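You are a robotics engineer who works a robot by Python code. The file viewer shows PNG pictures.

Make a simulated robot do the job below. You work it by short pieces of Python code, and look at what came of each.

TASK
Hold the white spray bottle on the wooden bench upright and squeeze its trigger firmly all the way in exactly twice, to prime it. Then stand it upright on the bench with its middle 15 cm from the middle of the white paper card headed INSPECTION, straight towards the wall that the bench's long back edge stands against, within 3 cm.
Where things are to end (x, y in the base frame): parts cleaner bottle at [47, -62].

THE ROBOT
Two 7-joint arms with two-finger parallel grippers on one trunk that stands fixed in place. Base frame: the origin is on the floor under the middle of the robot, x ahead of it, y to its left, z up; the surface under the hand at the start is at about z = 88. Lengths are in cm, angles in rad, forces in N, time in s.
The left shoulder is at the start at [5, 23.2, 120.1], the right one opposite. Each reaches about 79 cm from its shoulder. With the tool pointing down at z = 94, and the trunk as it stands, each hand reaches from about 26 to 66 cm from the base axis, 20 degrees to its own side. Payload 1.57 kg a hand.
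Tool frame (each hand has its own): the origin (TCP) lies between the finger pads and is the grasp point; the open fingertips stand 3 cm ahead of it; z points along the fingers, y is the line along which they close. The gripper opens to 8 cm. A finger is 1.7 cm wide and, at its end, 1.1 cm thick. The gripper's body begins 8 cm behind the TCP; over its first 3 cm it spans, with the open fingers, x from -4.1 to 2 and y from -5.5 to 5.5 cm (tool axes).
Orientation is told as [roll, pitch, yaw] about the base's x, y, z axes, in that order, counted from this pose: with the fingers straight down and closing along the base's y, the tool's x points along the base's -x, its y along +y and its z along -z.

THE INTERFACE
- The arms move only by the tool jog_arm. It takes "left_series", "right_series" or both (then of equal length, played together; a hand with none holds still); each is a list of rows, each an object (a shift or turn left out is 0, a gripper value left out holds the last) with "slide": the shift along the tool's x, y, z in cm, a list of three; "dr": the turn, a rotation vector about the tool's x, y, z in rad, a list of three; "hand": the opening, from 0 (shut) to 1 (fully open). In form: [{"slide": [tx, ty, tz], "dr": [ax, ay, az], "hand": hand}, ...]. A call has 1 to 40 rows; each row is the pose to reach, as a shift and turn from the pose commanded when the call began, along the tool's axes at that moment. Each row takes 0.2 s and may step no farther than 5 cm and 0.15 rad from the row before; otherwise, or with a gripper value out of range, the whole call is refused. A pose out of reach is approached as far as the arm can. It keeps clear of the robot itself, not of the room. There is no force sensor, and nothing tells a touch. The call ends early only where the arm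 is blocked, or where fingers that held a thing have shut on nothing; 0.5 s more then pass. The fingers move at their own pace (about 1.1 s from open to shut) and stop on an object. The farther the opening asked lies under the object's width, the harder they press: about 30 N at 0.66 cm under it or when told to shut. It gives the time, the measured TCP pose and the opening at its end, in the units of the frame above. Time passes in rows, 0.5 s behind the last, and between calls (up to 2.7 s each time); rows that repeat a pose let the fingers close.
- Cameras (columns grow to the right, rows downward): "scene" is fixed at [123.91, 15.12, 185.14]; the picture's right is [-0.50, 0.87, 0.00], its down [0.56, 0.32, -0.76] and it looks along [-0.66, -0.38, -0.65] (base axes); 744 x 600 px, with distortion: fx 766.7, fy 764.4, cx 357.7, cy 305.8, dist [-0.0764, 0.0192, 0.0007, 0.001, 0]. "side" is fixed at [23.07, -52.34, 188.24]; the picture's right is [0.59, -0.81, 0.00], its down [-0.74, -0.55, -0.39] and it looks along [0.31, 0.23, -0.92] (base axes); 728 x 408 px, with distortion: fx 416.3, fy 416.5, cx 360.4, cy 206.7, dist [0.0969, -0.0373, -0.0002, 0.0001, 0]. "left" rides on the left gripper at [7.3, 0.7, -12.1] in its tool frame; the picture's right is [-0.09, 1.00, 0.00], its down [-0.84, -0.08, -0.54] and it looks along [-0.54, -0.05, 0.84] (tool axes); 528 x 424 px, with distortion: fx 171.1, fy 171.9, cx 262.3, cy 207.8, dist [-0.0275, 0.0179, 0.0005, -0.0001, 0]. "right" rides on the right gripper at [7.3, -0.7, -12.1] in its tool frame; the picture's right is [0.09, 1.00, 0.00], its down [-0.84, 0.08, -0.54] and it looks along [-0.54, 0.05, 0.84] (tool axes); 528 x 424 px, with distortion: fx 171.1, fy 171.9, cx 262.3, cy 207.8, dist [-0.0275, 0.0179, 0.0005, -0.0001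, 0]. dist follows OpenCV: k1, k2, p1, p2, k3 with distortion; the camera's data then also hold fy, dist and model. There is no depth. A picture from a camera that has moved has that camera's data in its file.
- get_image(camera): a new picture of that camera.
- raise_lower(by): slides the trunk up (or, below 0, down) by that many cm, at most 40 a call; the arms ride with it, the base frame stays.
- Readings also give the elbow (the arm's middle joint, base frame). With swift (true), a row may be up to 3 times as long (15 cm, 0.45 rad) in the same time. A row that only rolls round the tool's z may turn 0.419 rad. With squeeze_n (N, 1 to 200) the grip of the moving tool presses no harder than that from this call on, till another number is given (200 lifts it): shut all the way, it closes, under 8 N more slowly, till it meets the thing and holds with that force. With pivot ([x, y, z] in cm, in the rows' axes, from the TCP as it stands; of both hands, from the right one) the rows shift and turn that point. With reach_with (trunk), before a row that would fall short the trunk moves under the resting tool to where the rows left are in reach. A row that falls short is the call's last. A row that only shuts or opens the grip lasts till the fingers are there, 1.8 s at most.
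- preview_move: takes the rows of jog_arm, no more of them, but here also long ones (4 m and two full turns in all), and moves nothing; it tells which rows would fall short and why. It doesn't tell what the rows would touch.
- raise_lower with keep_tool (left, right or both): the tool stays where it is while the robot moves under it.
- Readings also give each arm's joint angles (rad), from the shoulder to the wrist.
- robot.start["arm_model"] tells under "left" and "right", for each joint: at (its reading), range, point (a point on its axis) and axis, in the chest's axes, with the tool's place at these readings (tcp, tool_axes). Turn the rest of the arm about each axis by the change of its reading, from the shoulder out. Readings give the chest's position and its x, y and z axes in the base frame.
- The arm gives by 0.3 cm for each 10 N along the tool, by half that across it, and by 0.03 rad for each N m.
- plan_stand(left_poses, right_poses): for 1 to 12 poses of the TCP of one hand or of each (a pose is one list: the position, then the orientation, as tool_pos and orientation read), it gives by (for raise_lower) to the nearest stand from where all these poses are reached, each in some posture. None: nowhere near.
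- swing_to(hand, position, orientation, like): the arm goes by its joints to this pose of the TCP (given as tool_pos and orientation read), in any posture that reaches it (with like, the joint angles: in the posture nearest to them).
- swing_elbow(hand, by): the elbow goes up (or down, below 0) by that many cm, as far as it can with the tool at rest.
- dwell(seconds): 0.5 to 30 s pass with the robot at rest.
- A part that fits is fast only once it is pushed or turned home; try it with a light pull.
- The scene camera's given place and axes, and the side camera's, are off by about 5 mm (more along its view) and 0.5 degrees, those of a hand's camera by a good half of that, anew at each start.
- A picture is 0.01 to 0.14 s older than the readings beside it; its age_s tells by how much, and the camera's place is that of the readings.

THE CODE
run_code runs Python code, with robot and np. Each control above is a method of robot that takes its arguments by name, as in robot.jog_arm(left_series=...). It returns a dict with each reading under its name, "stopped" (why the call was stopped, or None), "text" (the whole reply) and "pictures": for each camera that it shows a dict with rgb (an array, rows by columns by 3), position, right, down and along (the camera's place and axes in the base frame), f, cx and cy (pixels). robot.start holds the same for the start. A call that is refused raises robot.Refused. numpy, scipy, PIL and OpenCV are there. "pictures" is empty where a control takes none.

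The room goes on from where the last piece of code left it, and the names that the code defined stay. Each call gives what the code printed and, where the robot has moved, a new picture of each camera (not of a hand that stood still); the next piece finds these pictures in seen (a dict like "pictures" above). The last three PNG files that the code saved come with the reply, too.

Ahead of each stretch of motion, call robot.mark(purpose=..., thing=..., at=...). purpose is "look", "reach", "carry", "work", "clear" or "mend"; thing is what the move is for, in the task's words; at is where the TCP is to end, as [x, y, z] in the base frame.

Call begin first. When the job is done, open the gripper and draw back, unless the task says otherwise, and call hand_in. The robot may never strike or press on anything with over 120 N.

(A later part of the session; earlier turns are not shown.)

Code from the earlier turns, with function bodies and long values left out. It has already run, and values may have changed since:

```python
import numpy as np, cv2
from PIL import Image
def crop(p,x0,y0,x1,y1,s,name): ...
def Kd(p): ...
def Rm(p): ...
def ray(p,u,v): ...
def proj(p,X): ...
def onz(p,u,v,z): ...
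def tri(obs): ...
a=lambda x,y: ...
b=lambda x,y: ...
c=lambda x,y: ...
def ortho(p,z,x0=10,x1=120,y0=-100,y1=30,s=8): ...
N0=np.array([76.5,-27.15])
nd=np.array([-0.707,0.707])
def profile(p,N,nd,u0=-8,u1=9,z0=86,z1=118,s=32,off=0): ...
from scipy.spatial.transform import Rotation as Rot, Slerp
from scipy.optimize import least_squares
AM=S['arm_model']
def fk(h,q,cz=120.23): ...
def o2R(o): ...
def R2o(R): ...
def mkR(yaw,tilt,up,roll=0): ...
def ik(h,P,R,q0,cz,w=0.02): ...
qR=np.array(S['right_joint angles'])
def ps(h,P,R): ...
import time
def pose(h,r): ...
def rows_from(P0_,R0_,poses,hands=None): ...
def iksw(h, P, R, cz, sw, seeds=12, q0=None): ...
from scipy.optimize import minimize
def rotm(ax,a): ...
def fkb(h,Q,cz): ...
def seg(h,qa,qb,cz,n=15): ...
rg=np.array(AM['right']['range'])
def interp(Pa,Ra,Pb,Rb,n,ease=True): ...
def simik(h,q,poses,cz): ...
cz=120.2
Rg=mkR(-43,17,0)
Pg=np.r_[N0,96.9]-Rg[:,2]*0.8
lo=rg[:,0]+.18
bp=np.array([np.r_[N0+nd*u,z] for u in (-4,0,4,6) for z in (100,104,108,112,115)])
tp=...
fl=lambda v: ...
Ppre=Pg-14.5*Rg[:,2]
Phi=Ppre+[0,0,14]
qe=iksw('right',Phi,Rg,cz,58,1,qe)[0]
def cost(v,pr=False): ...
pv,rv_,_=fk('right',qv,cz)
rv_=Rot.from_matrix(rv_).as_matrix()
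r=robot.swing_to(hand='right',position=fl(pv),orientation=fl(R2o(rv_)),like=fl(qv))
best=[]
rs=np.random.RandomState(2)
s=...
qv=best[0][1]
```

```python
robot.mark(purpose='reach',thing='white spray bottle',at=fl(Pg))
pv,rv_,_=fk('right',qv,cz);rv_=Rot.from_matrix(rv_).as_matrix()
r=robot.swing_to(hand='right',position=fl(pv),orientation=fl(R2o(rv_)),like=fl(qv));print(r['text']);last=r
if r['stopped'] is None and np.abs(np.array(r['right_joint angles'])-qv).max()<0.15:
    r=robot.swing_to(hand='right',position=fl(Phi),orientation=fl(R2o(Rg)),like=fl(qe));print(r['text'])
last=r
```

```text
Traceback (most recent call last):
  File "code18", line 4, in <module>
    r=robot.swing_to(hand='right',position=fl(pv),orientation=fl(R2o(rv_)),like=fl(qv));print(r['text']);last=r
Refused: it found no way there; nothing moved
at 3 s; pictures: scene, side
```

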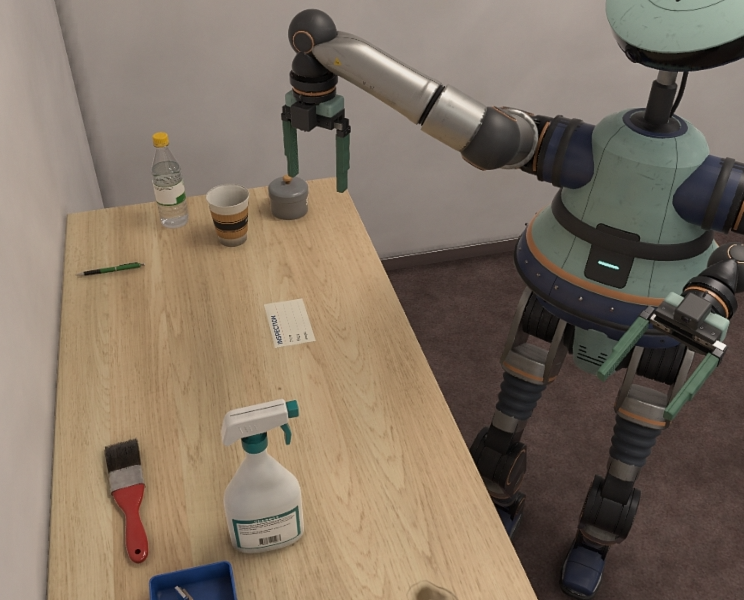

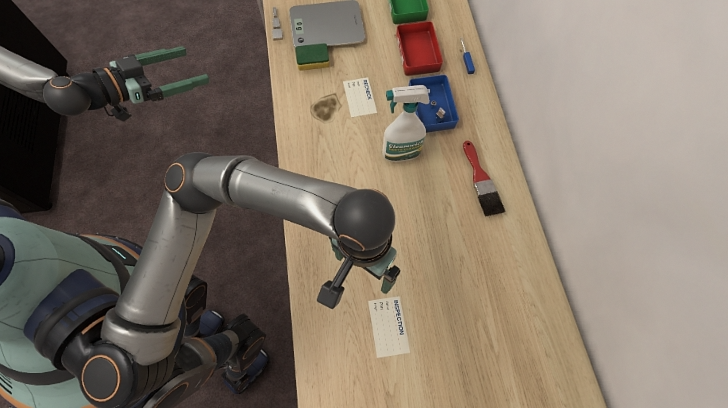

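```python
qR=np.array(last['right_joint angles'])
def fkj(h,Q,cz):
    m=AM[h];n=len(Q);R=np.tile(np.eye(3),(n,1,1));t=np.tile([0,0,cz*1.],(n,1));pts=[];axs=[]
    for i in range(7):
        p=np.array(m['point'][i]);ax=np.array(m['axis'][i]);ax=ax/np.linalg.norm(ax)
        pts.append(R@p+t);axs.append(R@ax);Ri=rotm(ax,Q[:,i]-m['at'][i])
        t=t+np.einsum('nij,nj->ni',R,p-Ri@p);R=R@Ri
    P=R@np.array(m['tcp'])+t;pts=np.stack(pts,1);axs=np.stack(axs,1)
    J=np.concatenate([np.cross(axs,P[:,None]-pts)/30,axs],2).transpose(0,2,1)
    return P,R@Rot.from_matrix(np.array(m['tool_axes']).T).as_matrix(),pts,J
N=24
def resid(x):
    Q=np.vstack([qR,x.reshape(N,7)]);p,r,pts,J=fkj('right',Q,cz)
    dQ=np.diff(Q,axis=0);Jm=fkj('right',(Q[1:]+Q[:-1])/2,cz)[3]
    U,Sv,Vt=np.linalg.svd(Jm);nv=Vt[:,-1];nv=nv*np.sign(np.linalg.det(np.concatenate([Jm,nv[:,None]],1)))[:,None]
    dr=Rot.from_matrix(np.einsum('nji,njk->nik',r[:-1],r[1:])).as_rotvec()
    W=p[:,None]+np.einsum('nij,kj->nki',r,tp);db=np.linalg.norm(W[:,:,None]-bp,axis=-1).min(axis=(1,2))
    per=np.hstack([np.diff(p,axis=0)/4,dr/0.15,dQ/0.3,(nv*dQ).sum(1)[:,None]*wn,40*np.maximum(0,0.12-Sv[:,-1:]),
        2*np.maximum(0,7-db[1:,None]),np.maximum(0,102-pts[1:,5,2:]),np.maximum(0,100-pts[1:,3,2:]),np.maximum(0,98-W[1:,:,2].min(1))[:,None],np.maximum(0,W[1:,:,1].max(1)+2)[:,None]])
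    return np.r_[per.ravel(),3*(p[-1]-Phi),60*Rot.from_matrix(r[-1]@Rg.T).as_rotvec(),8*(Q[-1,2]+1.0)]
from scipy.sparse import lil_matrix
K=20;sp=lil_matrix((N*K+7,N*7))
for i in range(N): sp[i*K:(i+1)*K,max(0,i-1)*7:(i+1)*7]=1
sp[N*K:,-7:]=1
lo=rg[:,0]+.13;hi=rg[:,1]-.12;lo[3]=.5
outs=[]
for v in [qv,np.array([.73,-.22,.52,1.65,.3,.17,1.48]),np.array([.85,.1,.64,2.3,-.58,-.96,1.12]),np.array([.99,-.22,.61,.75,-.5,1.09,1.]),np.array([1.2,.9,.5,1.5,0,0,1.4])]:
    x=np.clip(np.vstack([np.linspace(qR,v,N//2+1)[1:],np.linspace(v,qe,N//2+1)[1:]]),lo+1e-3,hi-1e-3).ravel()
    t0=time.time()
    for wn in (10,40,150):
        s=least_squares(resid,x,jac_sparsity=sp,bounds=(np.tile(lo,N),np.tile(hi,N)),max_nfev=80);x=s.x
    Q=np.vstack([qR,x.reshape(N,7)]);p,r_,pts,J=fkj('right',Q,cz)
    A=np.linalg.norm(Rot.from_matrix(np.einsum('nji,njk->nik',r_[:-1],r_[1:])).as_rotvec(),axis=1).sum()
    Qs=simik('right',qR,list(zip(p[1:],r_[1:])),cz)
    print(round(s.cost,1),np.linalg.norm(np.diff(p,axis=0),axis=1).sum().round(),A.round(2),Q[-1],Qs[-1],round(time.time()-t0));outs.append((s.cost,Q))
```

```text
44.4 63.0 5.79 [ 1.21  0.05 -0.9   1.2  -0.37 -1.75  1.19] [ 1.23  0.06 -0.92  1.2  -0.35 -1.75  1.2 ] 2
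43.3 60.0 5.65 [ 1.2   0.04 -0.88  1.2  -0.39 -1.74  1.18] [ 1.22  0.06 -0.91  1.2  -0.36 -1.75  1.2 ] 2
43.3 60.0 5.62 [ 1.21  0.04 -0.88  1.2  -0.39 -1.74  1.18] [ 1.23  0.06 -0.92  1.2  -0.35 -1.75  1.2 ] 2
43.5 60.0 5.58 [ 1.2   0.04 -0.87  1.2  -0.4  -1.74  1.17] [ 1.22  0.06 -0.92  1.2  -0.36 -1.75  1.2 ] 2
44.1 60.0 5.59 [ 1.21  0.05 -0.89  1.2  -0.38 -1.74  1.18] [ 1.23  0.06 -0.93  1.2  -0.34 -1.75  1.21] 2
at 3 s; pictures: none, as the robot has not moved
```

```python
from scipy.interpolate import CubicSpline
Q=outs[3][1];Qf=CubicSpline(np.linspace(0,1,N+1),Q)(np.linspace(0,1,801));p,r_,pts,J=fkj('right',Qf,cz)
da=np.linalg.norm(Rot.from_matrix(np.einsum('nji,njk->nik',r_[:-1],r_[1:])).as_rotvec(),axis=1)/.15
dp=np.linalg.norm(np.diff(p,axis=0),axis=1)/4.5
c_=np.r_[0,np.cumsum(np.maximum(da,dp))];print(c_[-1])
idx=np.clip(np.searchsorted(c_,np.linspace(0,c_[-1],41)[1:]),0,800)
PR,RR=pose('right',last)
posesR=[(p[i],r_[i]) for i in idx];posesR[-1]=(Phi,Rg)
rowsR=rows_from(PR,RR,posesR)
Qs=simik('right',qR,posesR,cz);p2,r2,pts2,J2=fkj('right',Qs,cz)
W=p2[:,None]+np.einsum('nij,kj->nki',r2,tp);db=np.linalg.norm(W[:,:,None]-bp,axis=-1).min(axis=(1,2))
for i in range(1,40,2): print(i,p2[i],r2[i][:,2],Qs[i],pts2[i,3,2].round(),pts2[i,5].round(),db[i].round(1),np.array(rowsR[i]['dr']))
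print(robot.preview_move(right_series=rowsR)['text'])
```

```text
37.18112600404447
1 [ 38.34 -44.75 124.1 ] [-0.16 -0.21 -0.97] [ 1.93 -0.27  1.23  1.39  1.05  1.88  1.69] 131.0 [ 42. -40. 144.] 36.1 [ 0.2   0.17 -0.11]
3 [ 40.12 -45.63 124.38] [-0.32 -0.38 -0.87] [ 1.84 -0.27  1.2   1.24  0.95  1.84  1.68] 129.0 [ 47. -38. 143.] 33.5 [ 0.36  0.38 -0.22]
5 [ 41.98 -46.34 124.67] [-0.43 -0.55 -0.72] [ 1.75 -0.27  1.15  1.11  0.84  1.8   1.65] 126.0 [ 51. -35. 140.] 31.5 [ 0.52  0.58 -0.32]
7 [ 43.84 -46.74 124.98] [-0.51 -0.69 -0.52] [ 1.66 -0.27  1.11  1.01  0.73  1.74  1.62] 124.0 [ 54. -32. 136.] 30.0 [ 0.67  0.79 -0.42]
9 [ 45.86 -46.9  125.3 ] [-0.53 -0.8  -0.29] [ 1.56 -0.27  1.05  0.93  0.61  1.68  1.57] 121.0 [ 57. -30. 131.] 28.6 [ 0.82  1.   -0.51]
11 [ 48.   -46.77 125.63] [-0.49 -0.87 -0.04] [ 1.45 -0.27  0.99  0.89  0.49  1.59  1.53] 118.0 [ 58. -29. 127.] 26.1 [ 0.97  1.22 -0.61]
13 [ 50.3  -46.31 125.96] [-0.41 -0.89  0.2 ] [ 1.34 -0.27  0.92  0.89  0.37  1.48  1.48] 115.0 [ 59. -28. 122.] 24.1 [ 1.12  1.45 -0.69]
15 [ 52.72 -45.62 126.25] [-0.28 -0.86  0.42] [ 1.23 -0.26  0.85  0.91  0.26  1.36  1.43] 112.0 [ 59. -27. 117.] 21.5 [ 1.26  1.68 -0.77]
17 [ 55.22 -44.75 126.5 ] [-0.12 -0.79  0.6 ] [ 1.12 -0.25  0.78  0.96  0.15  1.2   1.4 ] 109.0 [ 58. -28. 114.] 17.6 [ 1.38  1.91 -0.85]
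19 [ 57.83 -43.67 126.7 ] [ 0.07 -0.68  0.73] [ 1.02 -0.21  0.7   1.02  0.04  1.03  1.37] 106.0 [ 56. -29. 111.] 14.5 [ 1.5   2.16 -0.91]
21 [ 60.49 -42.38 126.82] [ 0.27 -0.54  0.8 ] [ 0.93 -0.17  0.61  1.1  -0.07  0.82  1.37] 104.0 [ 55. -31. 110.] 12.5 [ 1.61  2.42 -0.97]
23 [ 63.09 -40.85 126.85] [ 0.46 -0.39  0.79] [ 0.85 -0.09  0.5   1.19 -0.18  0.6   1.4 ] 102.0 [ 53. -33. 110.] 11.6 [-1.5  -2.37  0.91]
25 [ 65.63 -38.98 126.76] [ 0.64 -0.25  0.72] [ 0.79  0.02  0.35  1.27 -0.27  0.36  1.45] 101.0 [ 52. -34. 112.] 11.4 [-1.3  -2.2   0.81]
27 [ 67.97 -36.77 126.44] [ 0.79 -0.13  0.59] [ 0.77  0.18  0.14  1.34 -0.31  0.09  1.53] 101.0 [ 51. -34. 114.] 11.6 [-1.09 -2.03  0.72]
29 [ 69.9  -34.13 125.82] [ 0.91 -0.06  0.41] [ 0.81  0.38 -0.15  1.4  -0.24 -0.22  1.57] 103.0 [ 51. -33. 117.] 11.3 [-0.87 -1.85  0.65]
31 [ 70.88 -31.24 124.8 ] [ 0.98 -0.08  0.19] [ 0.92  0.5  -0.39  1.46 -0.09 -0.57  1.48] 106.0 [ 50. -30. 121.] 10.0 [-0.63 -1.69  0.63]
33 [ 70.72 -28.17 123.52] [ 0.99 -0.16 -0.02] [ 1.03  0.47 -0.52  1.5  -0.05 -0.92  1.35] 108.0 [ 50. -25. 124.] 8.5 [-0.37 -1.54  0.63]
35 [ 69.63 -24.79 121.8 ] [ 0.93 -0.31 -0.18] [ 1.13  0.36 -0.64  1.47 -0.11 -1.26  1.26] 110.0 [ 50. -18. 126.] 7.5 [-0.1  -1.41  0.64]
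37 [ 67.67 -21.14 119.99] [ 0.84 -0.48 -0.27] [ 1.2   0.22 -0.77  1.39 -0.24 -1.55  1.2 ] 111.0 [ 50. -11. 126.] 6.8 [ 0.19 -1.31  0.64]
39 [ 65.79 -17.17 115.37] [ 0.7  -0.65 -0.29] [ 1.22  0.05 -0.92  1.19 -0.36 -1.75  1.2 ] 111.0 [ 51.  -3. 122.] 7.5 [ 0.48 -1.21  0.64]
right hand would fall short: row 23 (row 23: the arm is stretched; short by 1.4 cm and 5.69 rad; another posture of the arm reaches the last pose; with reach_with the robot looks for a place from which the rows are in reach)
at 3 s; pictures: scene, side
```

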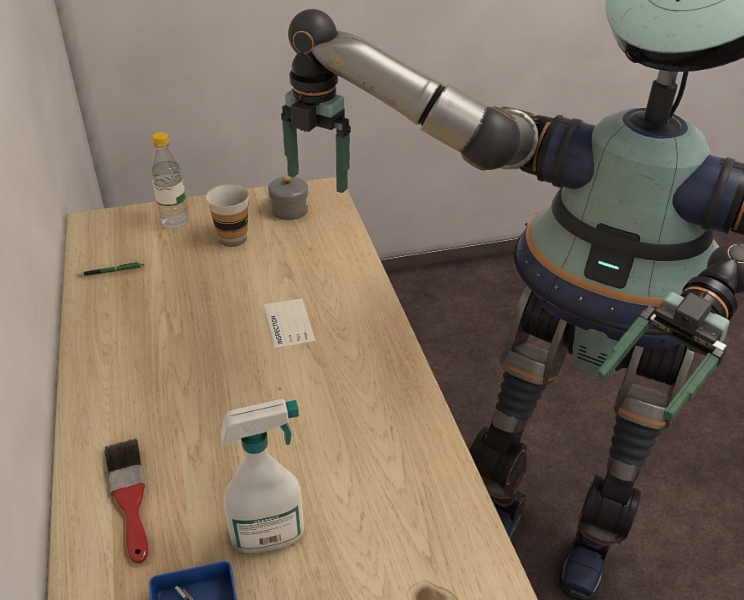

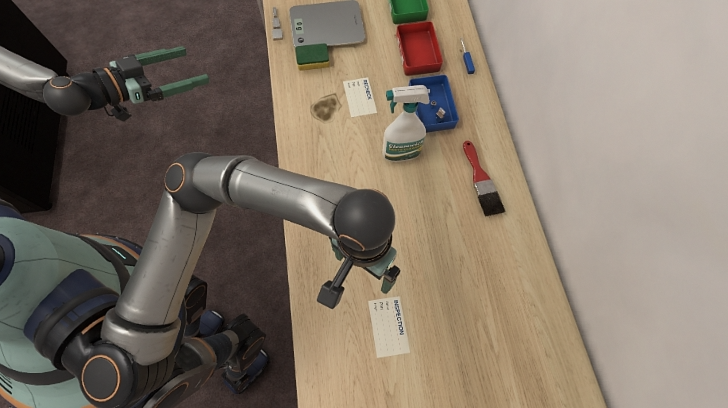

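```python
def rows_from(P0_,R0_,poses,hands=None):
    out=[];prev=np.zeros(3)
    for i,(P,R) in enumerate(poses):
        v=Rot.from_matrix(R0_.T@R).as_rotvec();n=np.linalg.norm(v)
        if n>1e-6:
            v2=v*(1-2*np.pi/n)
            if np.linalg.norm(v2-prev)<np.linalg.norm(v-prev): v=v2
        prev=v
        d={'slide':fl(R0_.T@(P-P0_)),'dr':fl(v)}
        if hands is not None and hands[i] is not None: d['hand']=float(hands[i])
        out.append(d)
    return out
def steps(rows):
    return [np.linalg.norm(np.diff(np.vstack([np.zeros(3)]+[r[k] for r in rows]),axis=0),axis=1).max().round(3) for k in('slide','dr')]
pv=robot.preview_move(right_series=rows_from(PR,RR,posesR+[(Pg+[0,0,14],Rg)])[1:]);print(pv['text'])
A_=rows_from(PR,RR,posesR[:22]);B_=rows_from(*posesR[21],posesR[22:]);print(steps(A_),steps(B_))
```

```text
every row is in reach
[np.float64(1.489), np.float64(0.147)] [np.float64(3.612), np.float64(0.151)]
at 3 s; pictures: scene, side
```

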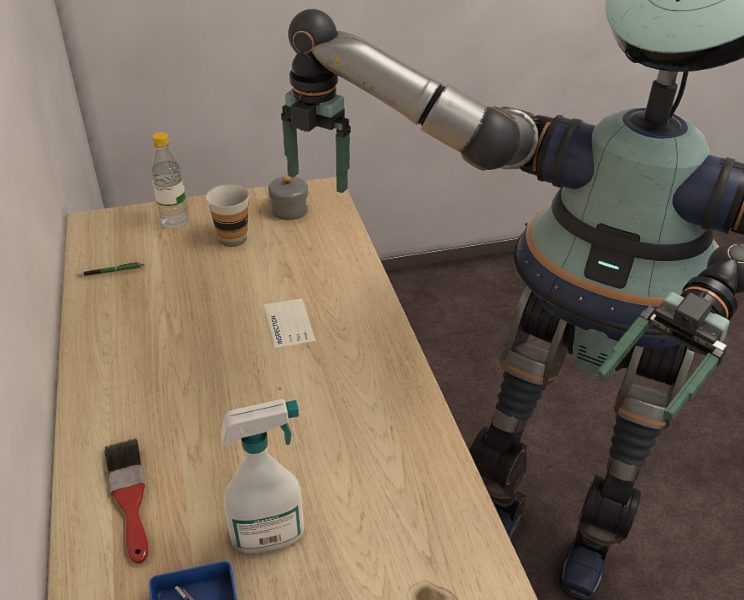

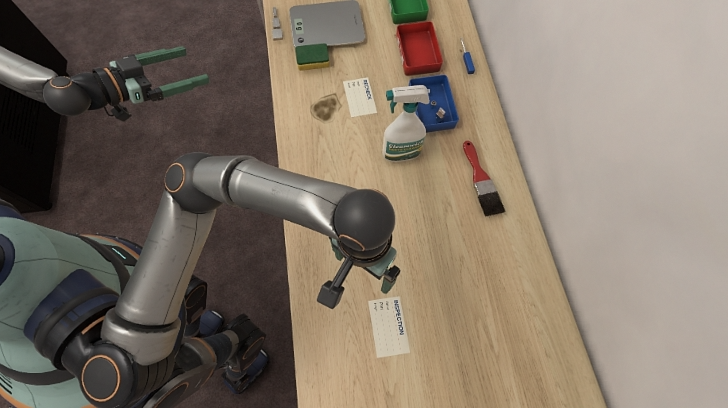

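```python
robot.mark(purpose='reach',thing='white spray bottle',at=fl(Pg))
try:
    r=robot.jog_arm(right_series=rows_from(PR,RR,posesR))
except robot.Refused as e:
    print('refused',e)
    idx=np.clip(np.searchsorted(c_,np.linspace(0,c_[-1],43)[1:]),0,800)
    posesR=[(p[i],r_[i]) for i in idx];posesR[-1]=(Phi,Rg)
    A_=rows_from(PR,RR,posesR[:23]);B_=rows_from(*posesR[22],posesR[23:]);print(steps(A_),steps(B_))
    assert max(steps(A_)[1],steps(B_)[1])<0.149
    r=robot.jog_arm(right_series=A_);print(r['text'])
    if r['stopped'] is None and np.linalg.norm(np.array(r['right_tool_pos'])-posesR[22][0])<1: r=robot.jog_arm(right_series=B_)
print(r['text']);last=r
```

```text
time_s: 11.5
left_tool_pos: [50.07, 13.02, 117.94]
left_orientation: [0.0, -1.258, -0.257]
left_grip_width: 7.99
left_joint angles: [1.892, 0.93, -1.745, 2.33, -2.63, 1.119, -1.648]
left_elbow: [23.28, 45.7, 125.86]
right_tool_pos: [65.75, -16.92, 115.31]
right_orientation: [-0.003, -1.276, -0.747]
right_grip_width: 7.99
right_joint angles: [1.237, 0.061, -0.948, 1.192, -0.326, -1.759, 1.22]
right_elbow: [33.47, -23.26, 111.7]
right joints allow a turn about the tool's z of: [2.094, -4.887]
trunk travel left (down, up): [-37.0, 7.3]
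chest position: [0.06, -0.01, 120.08]
chest axes: [[1.0, 0.0, 0.0], [0.0, 1.0, 0.0], [0.0, 0.0, 1.0]]
at 12 s; pictures: scene, right, side
```

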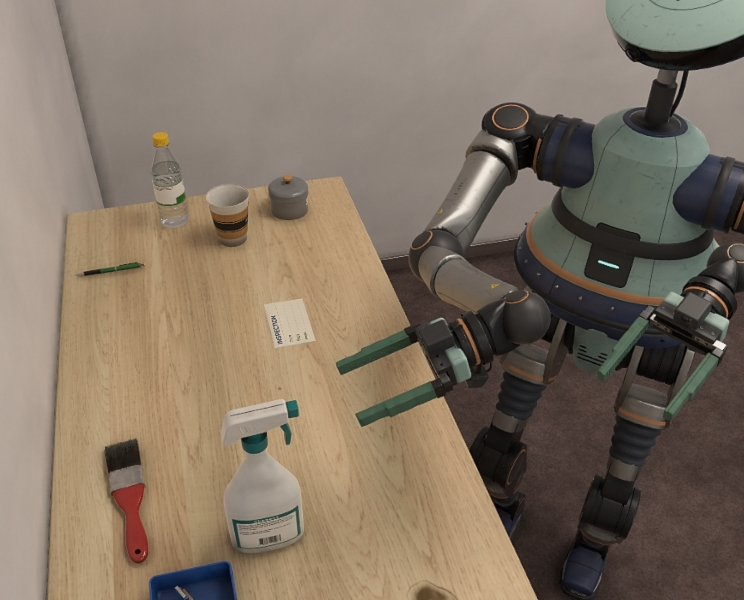

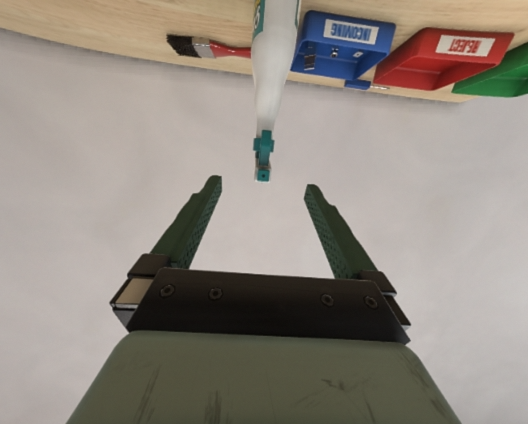

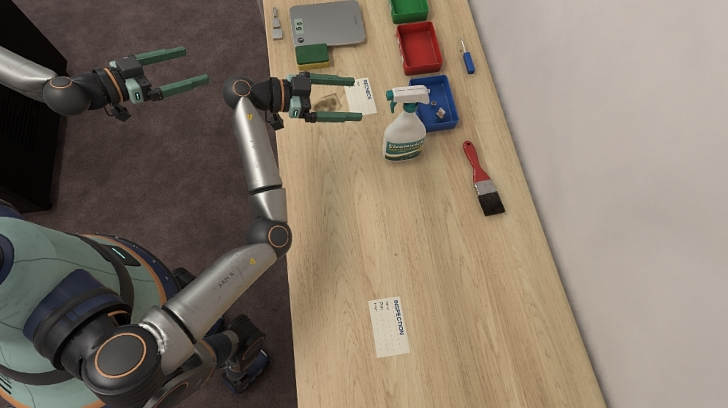

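```python
P1=dict(seen)
def cropm(p,x0,y0,x1,y1,s,name=None,pts=(),lines=(),rot=False):
    im=np.array(Image.fromarray(p['rgb']).crop((x0,y0,x1,y1)).resize((int((x1-x0)*s),int((y1-y0)*s)),Image.BICUBIC))
    f=lambda X:((proj(p,X)+.5-[x0,y0])*s).astype(np.int32)
    if len(pts):
        for u in f(pts): cv2.circle(im,(int(u[0]),int(u[1])),2,(255,0,0),-1)
    for L in lines: cv2.polylines(im,[f(L)],False,(255,0,0),1)
    if rot: im=im[::-1,::-1]
    if name: Image.fromarray(im).save(name)
    return im
def fingers(P,R,w):
    return [P+np.array([[.85,s*w/2,-5],[.85,s*w/2,3],[-.85,s*w/2,3],[-.85,s*(w/2+1.1),3],[.85,s*(w/2+1.1),3],[.85,s*w/2,3],[-.85,s*w/2,3],[-.85,s*w/2,-5]])@R.T for s in(1,-1)]
def ring(N,z,a,b=None,nd=nd,e=2):
    t=np.linspace(0,2*np.pi,49);b=b or a;tt=np.array([-nd[1],nd[0]])
    c=np.sign(np.cos(t))*np.abs(np.cos(t))**(2/e);s=np.sign(np.sin(t))*np.abs(np.sin(t))**(2/e)
    return np.c_[N+a*c[:,None]*nd+b*s[:,None]*tt,np.full(49,z)]
PR,RR=pose('right',last)
Ls=fingers(PR,RR,8)+[ring(N0,108.85,1.65),ring(N0,96.8,5.3,3.1,e=2.6)]
K_=[[73.59,-24.25,107.4],np.r_[N0+nd*5.75,113.97]]
cropm(P1['scene'],210,330,430,570,4.5,'a.png',K_,Ls);cropm(P1['side'],310,60,450,170,7,'b.png',K_,Ls);cropm(P1['right'],195,0,335,215,5,'c.png',K_,Ls,True);
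```

```text
at 12 s; pictures: a.png, b.png, c.png
```

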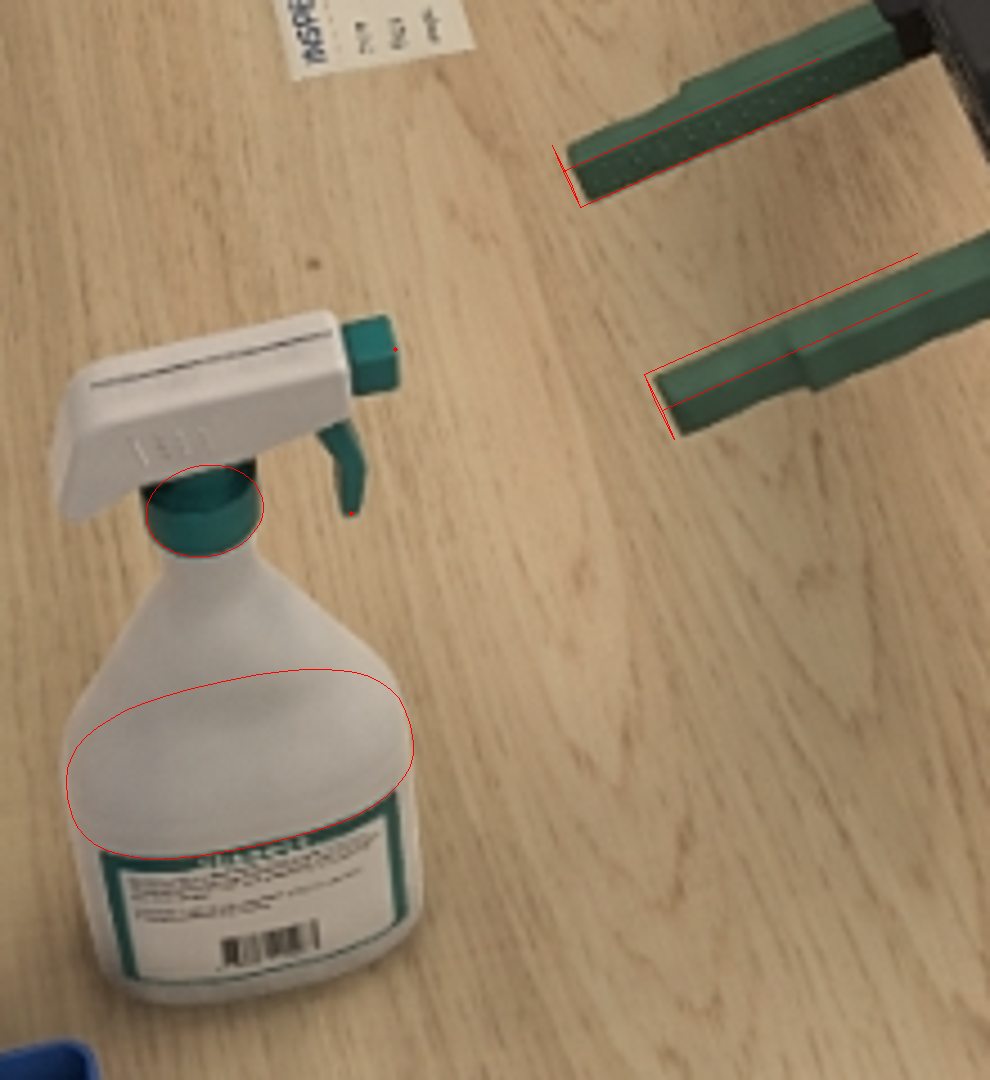

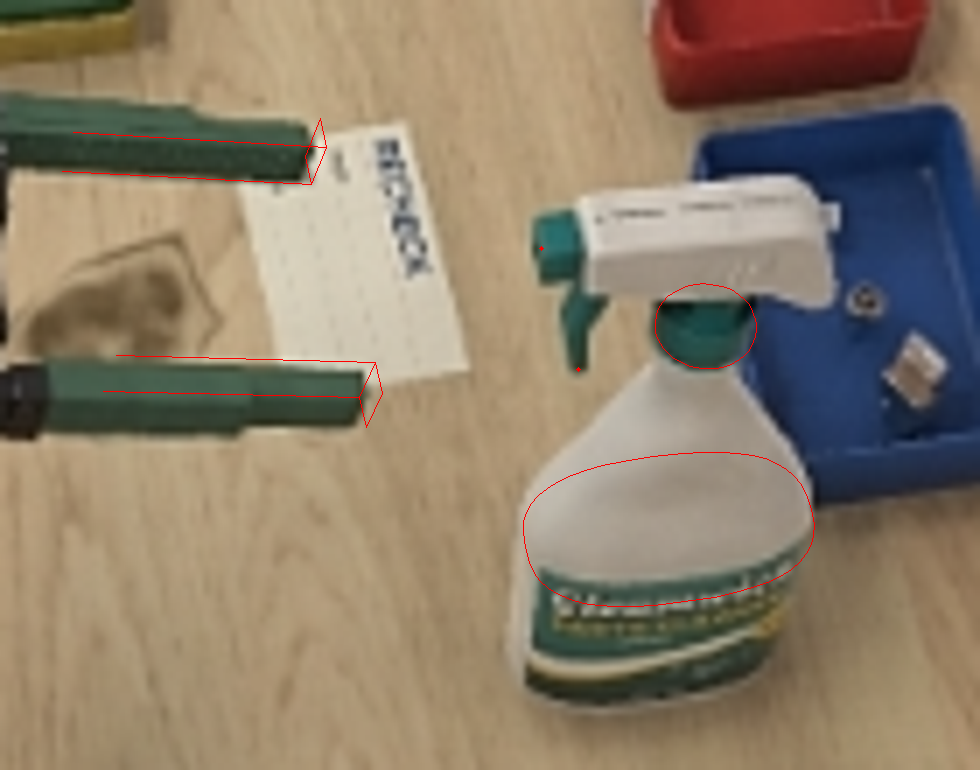

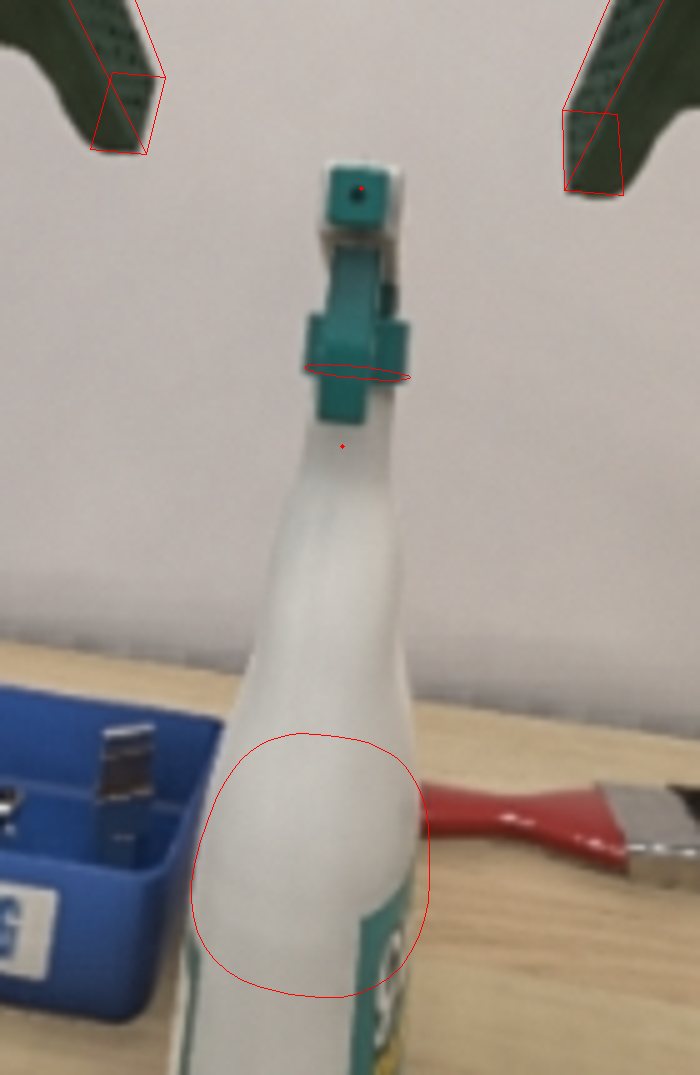

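```python
Pg=np.r_[N0+[.1,.0],96.8]-Rg[:,2]*0.7
robot.mark(purpose='reach',thing='white spray bottle',at=fl(Pg))
r=robot.raise_lower(by=-14);print(r['text']);last=r
PR,RR=pose('right',r)
rows=rows_from(PR,RR,interp(PR,RR,Pg,Rg,8))
pv=robot.preview_move(right_series=rows);print(pv['text'])
if r['stopped'] is None and 'every row' in pv['text']:
    r=robot.jog_arm(right_series=rows);print(r['text']);last=r
print(Pg)
```

```text
time_s: 13.8
left_tool_pos: [50.02, 12.93, 103.97]
left_orientation: [-0.002, -1.26, -0.257]
left_grip_width: 7.99
left_joint angles: [1.895, 0.93, -1.745, 2.33, -2.627, 1.117, -1.648]
left_elbow: [23.39, 45.98, 112.02]
right_tool_pos: [65.73, -17.13, 101.29]
right_orientation: [0.002, -1.273, -0.75]
right_grip_width: 7.99
right_joint angles: [1.243, 0.063, -0.948, 1.192, -0.321, -1.759, 1.22]
right_elbow: [33.2, -23.38, 97.76]
trunk travel left (down, up): [-23.0, 21.3]
chest position: [-0.04, 0.07, 106.11]
chest axes: [[1.0, 0.0, 0.0], [0.0, 1.0, 0.0], [0.0, 0.0, 1.0]]
every row is in reach
time_s: 16.0
left_tool_pos: [50.02, 12.92, 103.95]
left_orientation: [-0.002, -1.259, -0.257]
left_grip_width: 7.99
left_joint angles: [1.894, 0.93, -1.745, 2.33, -2.628, 1.117, -1.648]
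left_elbow: [23.48, 45.5, 112.02]
right_tool_pos: [76.08, -26.5, 96.9]
right_orientation: [-0.003, -1.275, -0.749]
right_grip_width: 7.99
right_joint angles: [1.388, -0.021, -0.904, 0.417, -0.321, -1.148, 1.337]
right_elbow: [34.18, -20.89, 102.02]
right joints allow a turn about the tool's z of: [1.745, -4.538]
trunk travel left (down, up): [-23.0, 21.3]
chest position: [-0.04, 0.07, 106.11]
chest axes: [[1.0, 0.0, 0.0], [0.0, 1.0, 0.0], [0.0, 0.0, 1.0]]
[ 76.11 -26.69  97.  ]
at 16 s; pictures: scene, right, left, side
```

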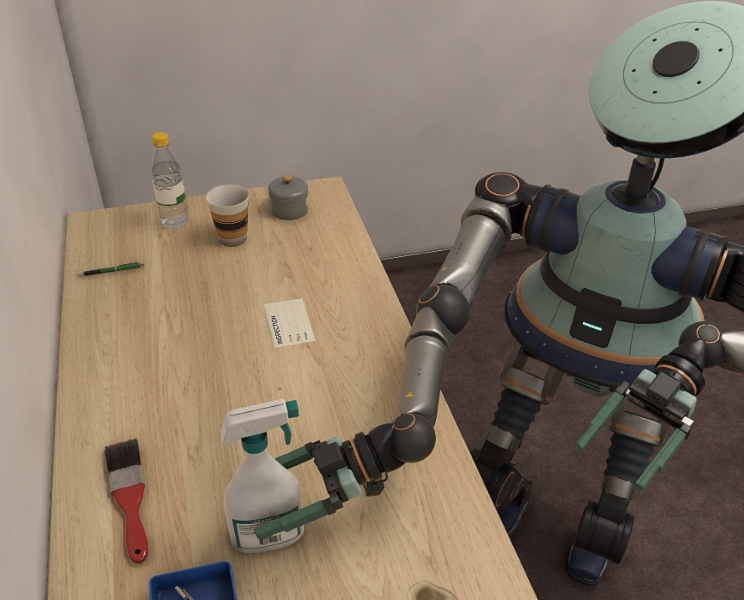

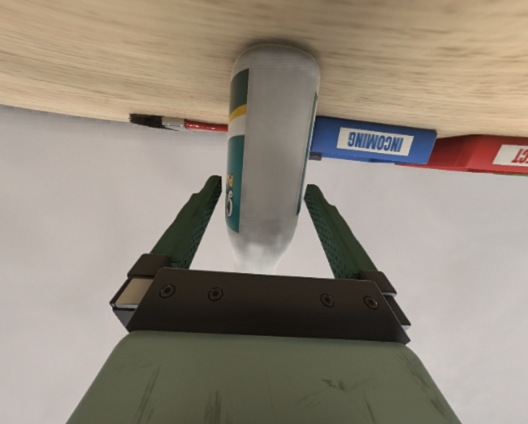

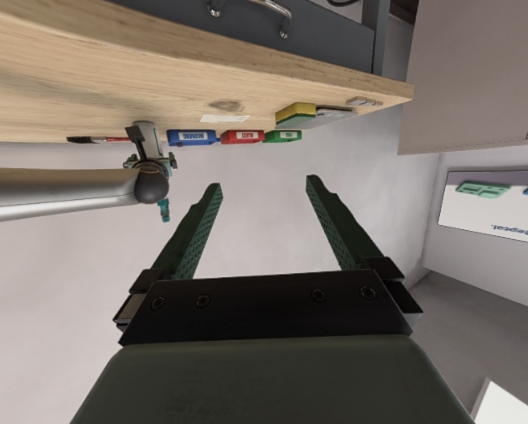

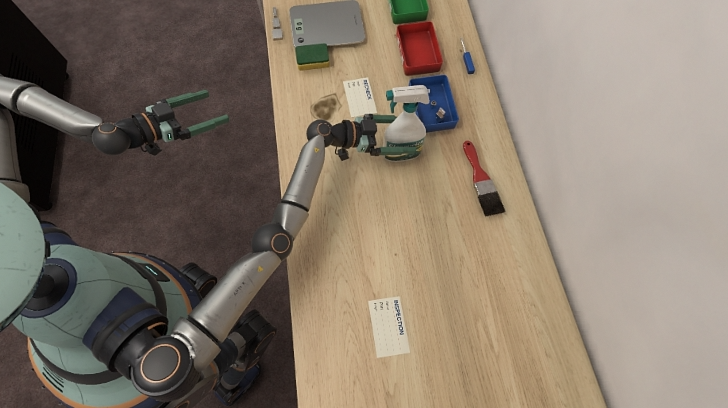

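```python
P2=dict(seen)
robot.mark(purpose='reach',thing='white spray bottle',at=fl(Pg))
r=robot.jog_arm(right_series=[{'hand':0.0}]);print(r['text']);last=r
qR=np.array(r['right_joint angles']);qL=np.array(r['left_joint angles'])
def yawpath(Pa,ya,Pb,yb,n,tilt=17,zarc=0):
    out=[]
    for i in range(1,n+1):
        s=i/n;s=0.5*s+0.5*(3*s*s-2*s**3)
        out.append((Pa+(Pb-Pa)*s+[0,0,zarc*4*s*(1-s)],mkR(ya+(yb-ya)*s,tilt,0)))
    return out
for up in (6,10):
  for Bw,yw in (([57,-9],80),([54,-8],70),([55,-12],80)):
    c=106.1+up;Pa=Pg+[0,0,up];Pb=np.r_[Bw,97+up]
    path=yawpath(Pa,-43,Pb,yw,20)
    for yp in (-10,):
        path2=path+yawpath(Pb,yw,np.array([46.4,-61.4,101]),yp,20)+[(np.array([46.4,-61.4,97]),mkR(yp,17,0))]
        Qs=simik('right',qR,path2,c);p2,r2,pts2,J2=fkj('right',Qs,c)
        print(up,Bw,yw,yp)
        for i in (4,9,14,19,24,29,34,40): print('   ',i,Qs[i],pts2[i,3],pts2[i,5],np.linalg.svd(J2[i])[1][-1].round(2))
```

```text
time_s: 17.2
left_tool_pos: [50.02, 12.91, 103.96]
left_orientation: [-0.003, -1.259, -0.257]
left_grip_width: 7.99
left_joint angles: [1.894, 0.93, -1.745, 2.33, -2.628, 1.119, -1.648]
left_elbow: [23.48, 45.5, 112.02]
right_tool_pos: [76.06, -26.5, 96.95]
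right_orientation: [-0.003, -1.274, -0.752]
right_grip_width: 5.55
right_joint angles: [1.388, -0.021, -0.902, 0.421, -0.321, -1.15, 1.337]
right_elbow: [34.18, -20.89, 102.02]
right joints allow a turn about the tool's z of: [1.745, -4.538]
trunk travel left (down, up): [-23.0, 21.3]
chest position: [-0.04, 0.06, 106.11]
chest axes: [[1.0, 0.0, 0.0], [0.0, 1.0, 0.0001], [0.0, -0.0001, 1.0]]
6 [57, -9] 80 -10
    4 [ 1.11  0.37 -0.85  1.3  -0.08 -1.15  1.03] [ 30.64 -32.35 100.69] [ 53.13 -16.88 109.13] 0.42
    9 [ 1.03  0.7  -0.89  1.63  0.57 -0.73  0.59] [ 25.83 -40.99 101.08] [ 47.51 -24.21 109.13] 0.29
    14 [ 1.1   0.79 -0.95  1.52  1.84 -0.65 -0.63] [ 25.09 -42.87 103.11] [ 49.35 -29.04 109.14] 0.24
    19 [ 1.11  0.62 -0.85  1.28  2.14 -1.1  -1.07] [ 27.79 -39.19 102.29] [ 53.5  -28.78 109.14] 0.31
    24 [ 0.91  1.01 -0.76  1.62  2.13 -0.83 -0.92] [ 19.23 -47.36 102.85] [ 45.32 -37.32 108.73] 0.32
    29 [ 0.48  1.54 -0.59  1.83  2.51 -0.38 -1.06] [  7.44 -52.6  111.03] [ 35.24 -46.71 108.14] 0.11
    34 [ 0.89  1.81 -1.18  1.82  3.29 -0.12 -1.68] [  1.42 -52.25 116.  ] [ 28.68 -53.64 107.54] 0.11
    40 [ 1.59  1.81 -1.88  1.67  3.24  0.04 -1.69] [ -0.13 -52.27 111.41] [ 26.62 -57.91 103.14] 0.1
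6 [54, -8] 70 -10
    4 [ 1.1   0.35 -0.86  1.31 -0.11 -1.2   1.05] [ 30.7  -32.01 100.55] [ 52.75 -16.   109.13] 0.42
    9 [ 0.98  0.67 -0.85  1.73  0.39 -0.87  0.73] [ 25.67 -40.36  99.86] [ 45.52 -22.03 109.13] 0.35
    14 [ 1.12  0.88 -1.06  1.76  1.4  -0.49 -0.09] [ 23.46 -44.83 104.17] [ 44.8  -26.49 109.14] 0.17
    19 [ 1.05  0.79 -0.93  1.64  1.99 -0.77 -0.78] [ 24.56 -43.   102.27] [ 47.12 -26.87 109.14] 0.3
    24 [ 0.9   1.15 -0.86  1.87  1.98 -0.56 -0.66] [ 16.25 -49.51 104.84] [ 40.57 -35.04 108.73] 0.22
    29 [ 0.65  1.63 -0.82  1.97  2.47 -0.2  -0.96] [  5.85 -52.69 113.25] [ 32.81 -44.73 108.14] 0.07
    34 [ 1.04  1.82 -1.31  1.87  2.9  -0.06 -1.3 ] [  0.5  -52.2  115.36] [ 27.98 -52.73 107.54] 0.1
    40 [ 1.52  1.81 -1.83  1.67  2.82  0.04 -1.26] [ -0.   -52.3  111.85] [ 26.62 -57.9  103.14] 0.09
6 [55, -12] 80 -10
    4 [ 1.09  0.39 -0.85  1.32 -0.07 -1.16  1.02] [ 30.33 -32.99 100.52] [ 52.72 -17.49 109.13] 0.43
    9 [ 1.01  0.76 -0.87  1.68  0.59 -0.72  0.59] [ 24.67 -42.35 101.23] [ 46.51 -25.71 109.13] 0.29
    14 [ 1.06  0.87 -0.92  1.58  1.89 -0.66 -0.66] [ 23.17 -44.71 103.21] [ 47.76 -31.43 109.14] 0.25
    19 [ 1.06  0.73 -0.83  1.37  2.18 -1.11 -1.08] [ 25.67 -41.79 102.16] [ 51.5  -31.78 109.14] 0.32
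    24 [ 0.85  1.09 -0.72  1.65  2.21 -0.84 -0.98] [ 17.12 -48.7  103.48] [ 43.73 -39.72 108.73] 0.34
    29 [ 0.42  1.62 -0.59  1.82  2.77 -0.39 -1.29] [  6.44 -52.68 112.97] [ 34.24 -48.21 108.14] 0.1
    34 [ 0.86  1.83 -1.17  1.8   3.41 -0.14 -1.78] [  1.2  -52.16 116.42] [ 28.27 -54.25 107.55] 0.12
    40 [ 1.61  1.81 -1.89  1.67  3.36  0.04 -1.81] [ -0.17 -52.26 111.29] [ 26.62 -57.91 103.14] 0.09
10 [57, -9] 80 -10
    4 [ 1.11  0.37 -0.85  1.3  -0.08 -1.15  1.03] [ 30.64 -32.35 104.69] [ 53.13 -16.88 113.13] 0.42
    9 [ 1.03  0.7  -0.89  1.63  0.57 -0.73  0.59] [ 25.83 -40.99 105.08] [ 47.51 -24.21 113.13] 0.29
    14 [ 1.1   0.79 -0.95  1.52  1.84 -0.65 -0.63] [ 25.09 -42.87 107.11] [ 49.35 -29.04 113.14] 0.24
    19 [ 1.11  0.62 -0.85  1.28  2.14 -1.1  -1.07] [ 27.79 -39.19 106.29] [ 53.5  -28.78 113.14] 0.31
    24 [ 0.89  1.   -0.76  1.62  2.14 -0.82 -0.94] [ 19.1  -47.31 106.52] [ 45.32 -37.32 111.92] 0.32
    29 [ 0.38  1.52 -0.54  1.82  2.57 -0.36 -1.16] [  7.59 -52.55 114.28] [ 35.25 -46.71 110.14] 0.1
    34 [ 0.97  1.77 -1.34  1.79  3.77 -0.13 -2.2 ] [  2.06 -52.47 118.66] [ 28.68 -53.65 108.36] 0.08
    40 [ 2.13  1.86 -2.4   1.62  3.81  0.03 -2.41] [ -0.13 -51.85 111.12] [ 26.62 -57.91 103.14] 0.12
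10 [54, -8] 70 -10
    4 [ 1.1   0.35 -0.86  1.31 -0.11 -1.2   1.05] [ 30.7  -32.01 104.55] [ 52.75 -16.   113.13] 0.42
    9 [ 0.98  0.67 -0.85  1.73  0.39 -0.87  0.73] [ 25.67 -40.36 103.86] [ 45.52 -22.03 113.13] 0.35
    14 [ 1.12  0.88 -1.06  1.76  1.4  -0.49 -0.09] [ 23.46 -44.83 108.17] [ 44.8  -26.49 113.14] 0.17
    19 [ 1.05  0.79 -0.93  1.64  1.99 -0.77 -0.78] [ 24.56 -43.   106.27] [ 47.12 -26.87 113.14] 0.3
    24 [ 0.88  1.15 -0.86  1.87  1.99 -0.55 -0.68] [ 16.15 -49.47 108.53] [ 40.57 -35.04 111.92] 0.21
    29 [ 0.56  1.62 -0.8   1.96  2.68 -0.17 -1.21] [  6.2  -52.69 116.84] [ 32.81 -44.73 110.14] 0.06
    34 [ 1.32  1.79 -1.63  1.84  3.36 -0.05 -1.83] [  0.78 -52.4  117.08] [ 27.98 -52.73 108.36] 0.08
    40 [ 2.09  1.84 -2.37  1.62  3.27  0.03 -1.85] [ -0.01 -51.94 111.57] [ 26.62 -57.91 103.14] 0.13
10 [55, -12] 80 -10
    4 [ 1.09  0.39 -0.85  1.32 -0.07 -1.16  1.02] [ 30.33 -32.99 104.52] [ 52.72 -17.49 113.13] 0.43
    9 [ 1.01  0.76 -0.87  1.68  0.59 -0.72  0.59] [ 24.67 -42.35 105.23] [ 46.51 -25.71 113.13] 0.29
    14 [ 1.06  0.87 -0.92  1.58  1.89 -0.66 -0.66] [ 23.17 -44.71 107.21] [ 47.76 -31.43 113.14] 0.25
    19 [ 1.06  0.73 -0.83  1.37  2.18 -1.11 -1.08] [ 25.67 -41.79 106.16] [ 51.5  -31.78 113.14] 0.32
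    24 [ 0.83  1.09 -0.72  1.65  2.22 -0.83 -1.  ] [ 17.01 -48.65 107.18] [ 43.73 -39.72 111.92] 0.34
    29 [ 0.32  1.6  -0.53  1.81  2.86 -0.37 -1.41] [  6.73 -52.67 116.38] [ 34.25 -48.21 110.14] 0.09
    34 [ 0.91  1.78 -1.3   1.78  3.81 -0.16 -2.23] [  1.9  -52.4  119.18] [ 28.27 -54.25 108.36] 0.09
    40 [ 2.14  1.86 -2.4   1.62  3.89  0.04 -2.49] [ -0.16 -51.82 111.02] [ 26.62 -57.91 103.14] 0.11
at 17 s; pictures: scene, right, side
```

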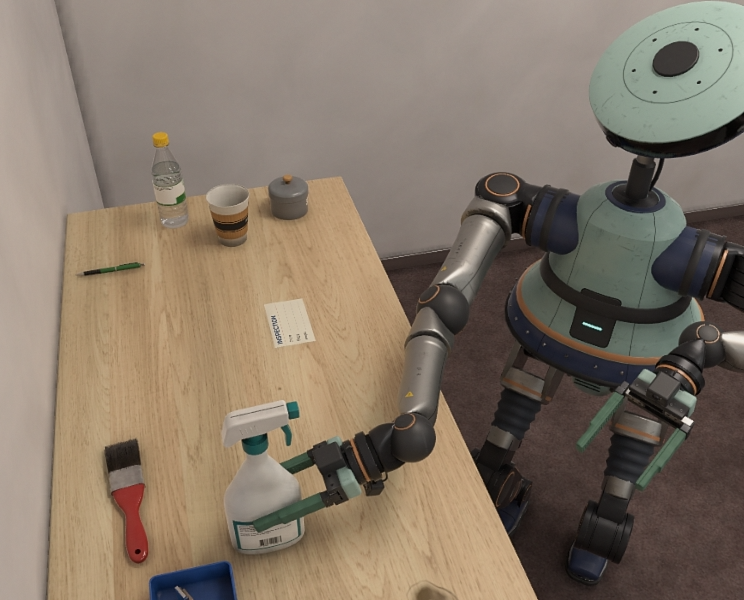

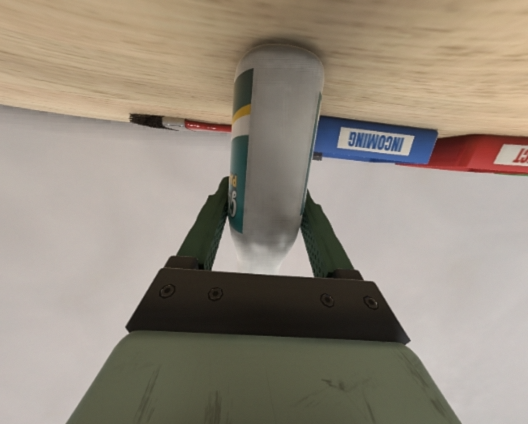

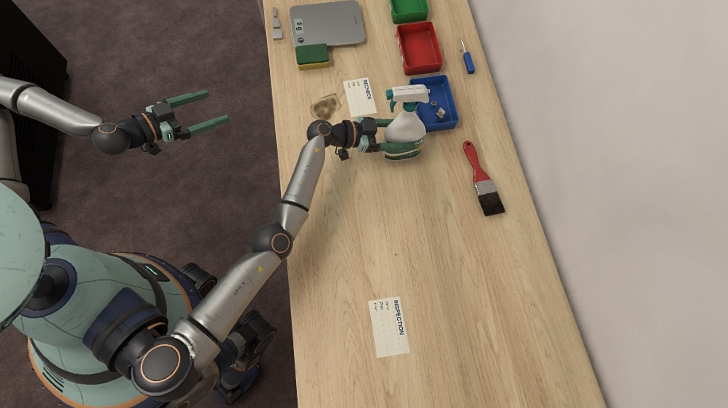

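```python
P3=dict(seen);G3=pose('right',last)
Pw=np.array([57,-9,103.]);YW=80
robot.mark(purpose='carry',thing='white spray bottle',at=fl(Pw))
r=robot.raise_lower(by=6);print(r['text']);last=r
PR,RR=pose('right',r);PL,RL=pose('left',r)
pathR=yawpath(Pg+[0,0,6],-43,Pw,YW,20)
RLw=mkR(YW-90,13,0);ndw=-np.array([np.cos(np.radians(YW)),np.sin(np.radians(YW))])
Nw=Pw[:2]-0.7*ndw
PLpre=np.r_[Nw+1.45*ndw,115.2]-9*RLw[:,2]
pathL=interp(PL,RL,PLpre,RLw,20)
rowsR=rows_from(Pg+[0,0,6],Rg,pathR);rowsL=rows_from(PL,RL,pathL)
pv=robot.preview_move(right_series=rowsR,left_series=rowsL);print(pv['text'],steps(rowsR),simik('left',qL,pathL,112.1)[-1])
if r['stopped'] is None and r['right_grip_width']>5.2 and 'every row' in pv['text']:
    r=robot.jog_arm(right_series=rowsR,left_series=rowsL);print(r['text']);last=r
```

```text
time_s: 18.6
left_tool_pos: [50.23, 12.93, 109.78]
left_orientation: [-0.002, -1.257, -0.259]
left_grip_width: 7.99
left_joint angles: [1.902, 0.929, -1.754, 2.33, -2.628, 1.115, -1.644]
left_elbow: [23.22, 45.56, 117.92]
right_tool_pos: [76.15, -26.59, 102.75]
right_orientation: [-0.006, -1.268, -0.749]
right_grip_width: 5.55
right_joint angles: [1.389, -0.021, -0.909, 0.419, -0.311, -1.152, 1.335]
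right_elbow: [34.16, -20.93, 107.96]
trunk travel left (down, up): [-29.0, 15.3]
chest position: [0.04, -0.03, 112.09]
chest axes: [[1.0, 0.0, -0.0011], [0.0, 1.0, 0.0004], [0.0011, -0.0004, 1.0]]
every row is in reach [np.float64(1.624), np.float64(0.134)] [ 2.    0.08 -1.59  1.88 -2.5   1.57 -1.46]
time_s: 23.2
left_tool_pos: [48.07, -8.13, 117.37]
left_orientation: [-0.01, -1.342, -0.171]
left_grip_width: 7.99
left_joint angles: [2.004, 0.084, -1.588, 1.883, -2.494, 1.567, -1.456]
left_elbow: [32.0, 23.86, 124.41]
right_tool_pos: [56.91, -8.74, 102.78]
right_orientation: [0.007, -1.271, 1.39]
right_grip_width: 5.55
right_joint angles: [1.126, 0.634, -0.892, 1.279, 2.162, -1.075, -1.084]
right_elbow: [27.91, -39.21, 102.63]
left joints allow a turn about the tool's z of: [2.094, -4.887]
right joints allow a turn about the tool's z of: [4.363, -1.92]
trunk travel left (down, up): [-29.0, 15.3]
chest position: [0.14, -0.01, 112.2]
chest axes: [[1.0, 0.0, -0.0007], [0.0, 1.0, 0.0], [0.0007, 0.0, 1.0]]
at 23 s; pictures: scene, right, left, side
```

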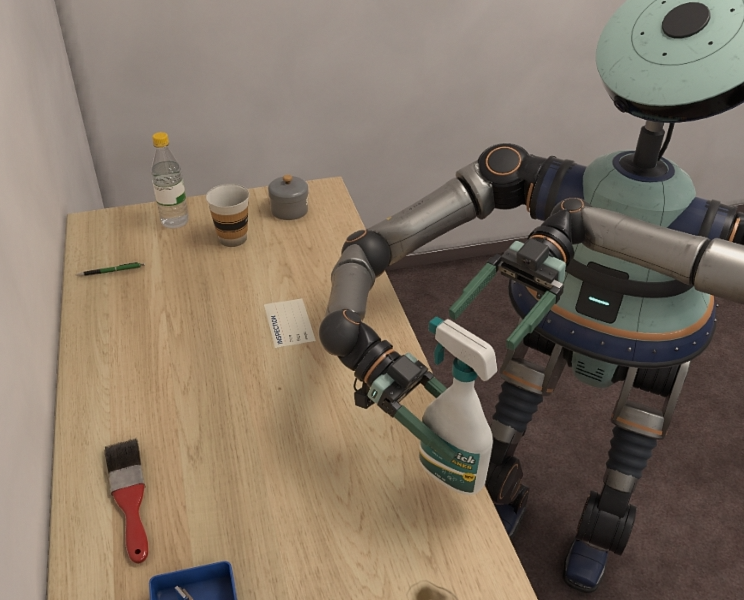

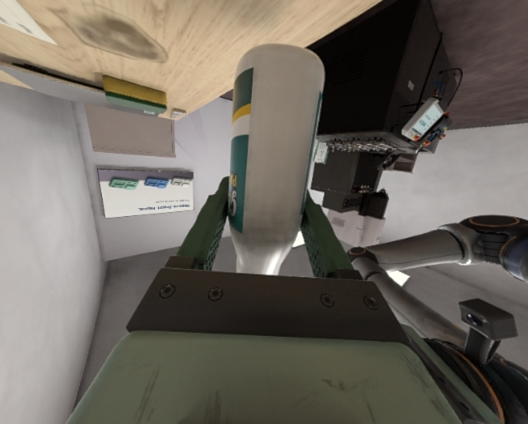

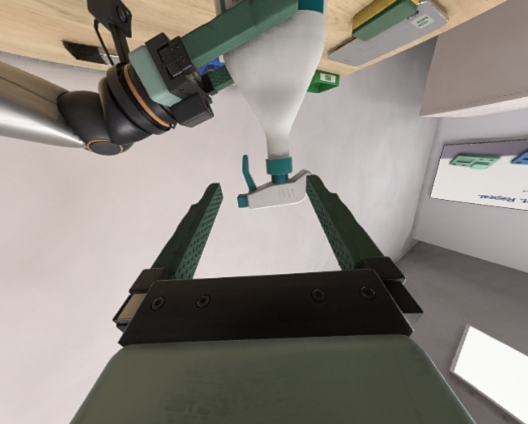

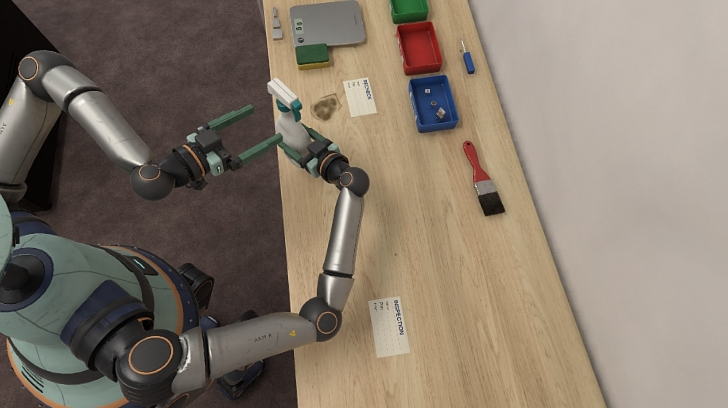

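```python
P4=dict(seen)
PR,RR=pose('right',last);PL,RL=pose('left',last)
Nw=PR[:2]-0.8*ndw;print(Nw)
Image.fromarray(np.hstack([profile(P4['left'],Nw,ndw,-6,7,107,124,48),profile(P4['scene'],Nw,ndw,-6,7,107,124,48)])).save('a.png')
Ls=fingers(PL,RL,8)+fingers(PR,RR,5.55)+[ring(Nw,114.55,1.65)]
K_=[np.r_[Nw+ndw*4.1,113.85],np.r_[Nw+ndw*5.75,119.8],np.r_[Nw+ndw*4.1,120.95],np.r_[Nw-ndw*2.4,120.7]]
Image.fromarray(np.hstack([cropm(P4['scene'],410,280,540,410,6,None,K_,Ls),cropm(P4['side'],230,70,308,148,10,None,K_,Ls)])).save('b.png');cropm(P4['left'],195,125,335,235,8,'c.png',K_,Ls,True);
```

```text
[57.05 -7.95]
at 23 s; pictures: a.png, b.png, c.png
```

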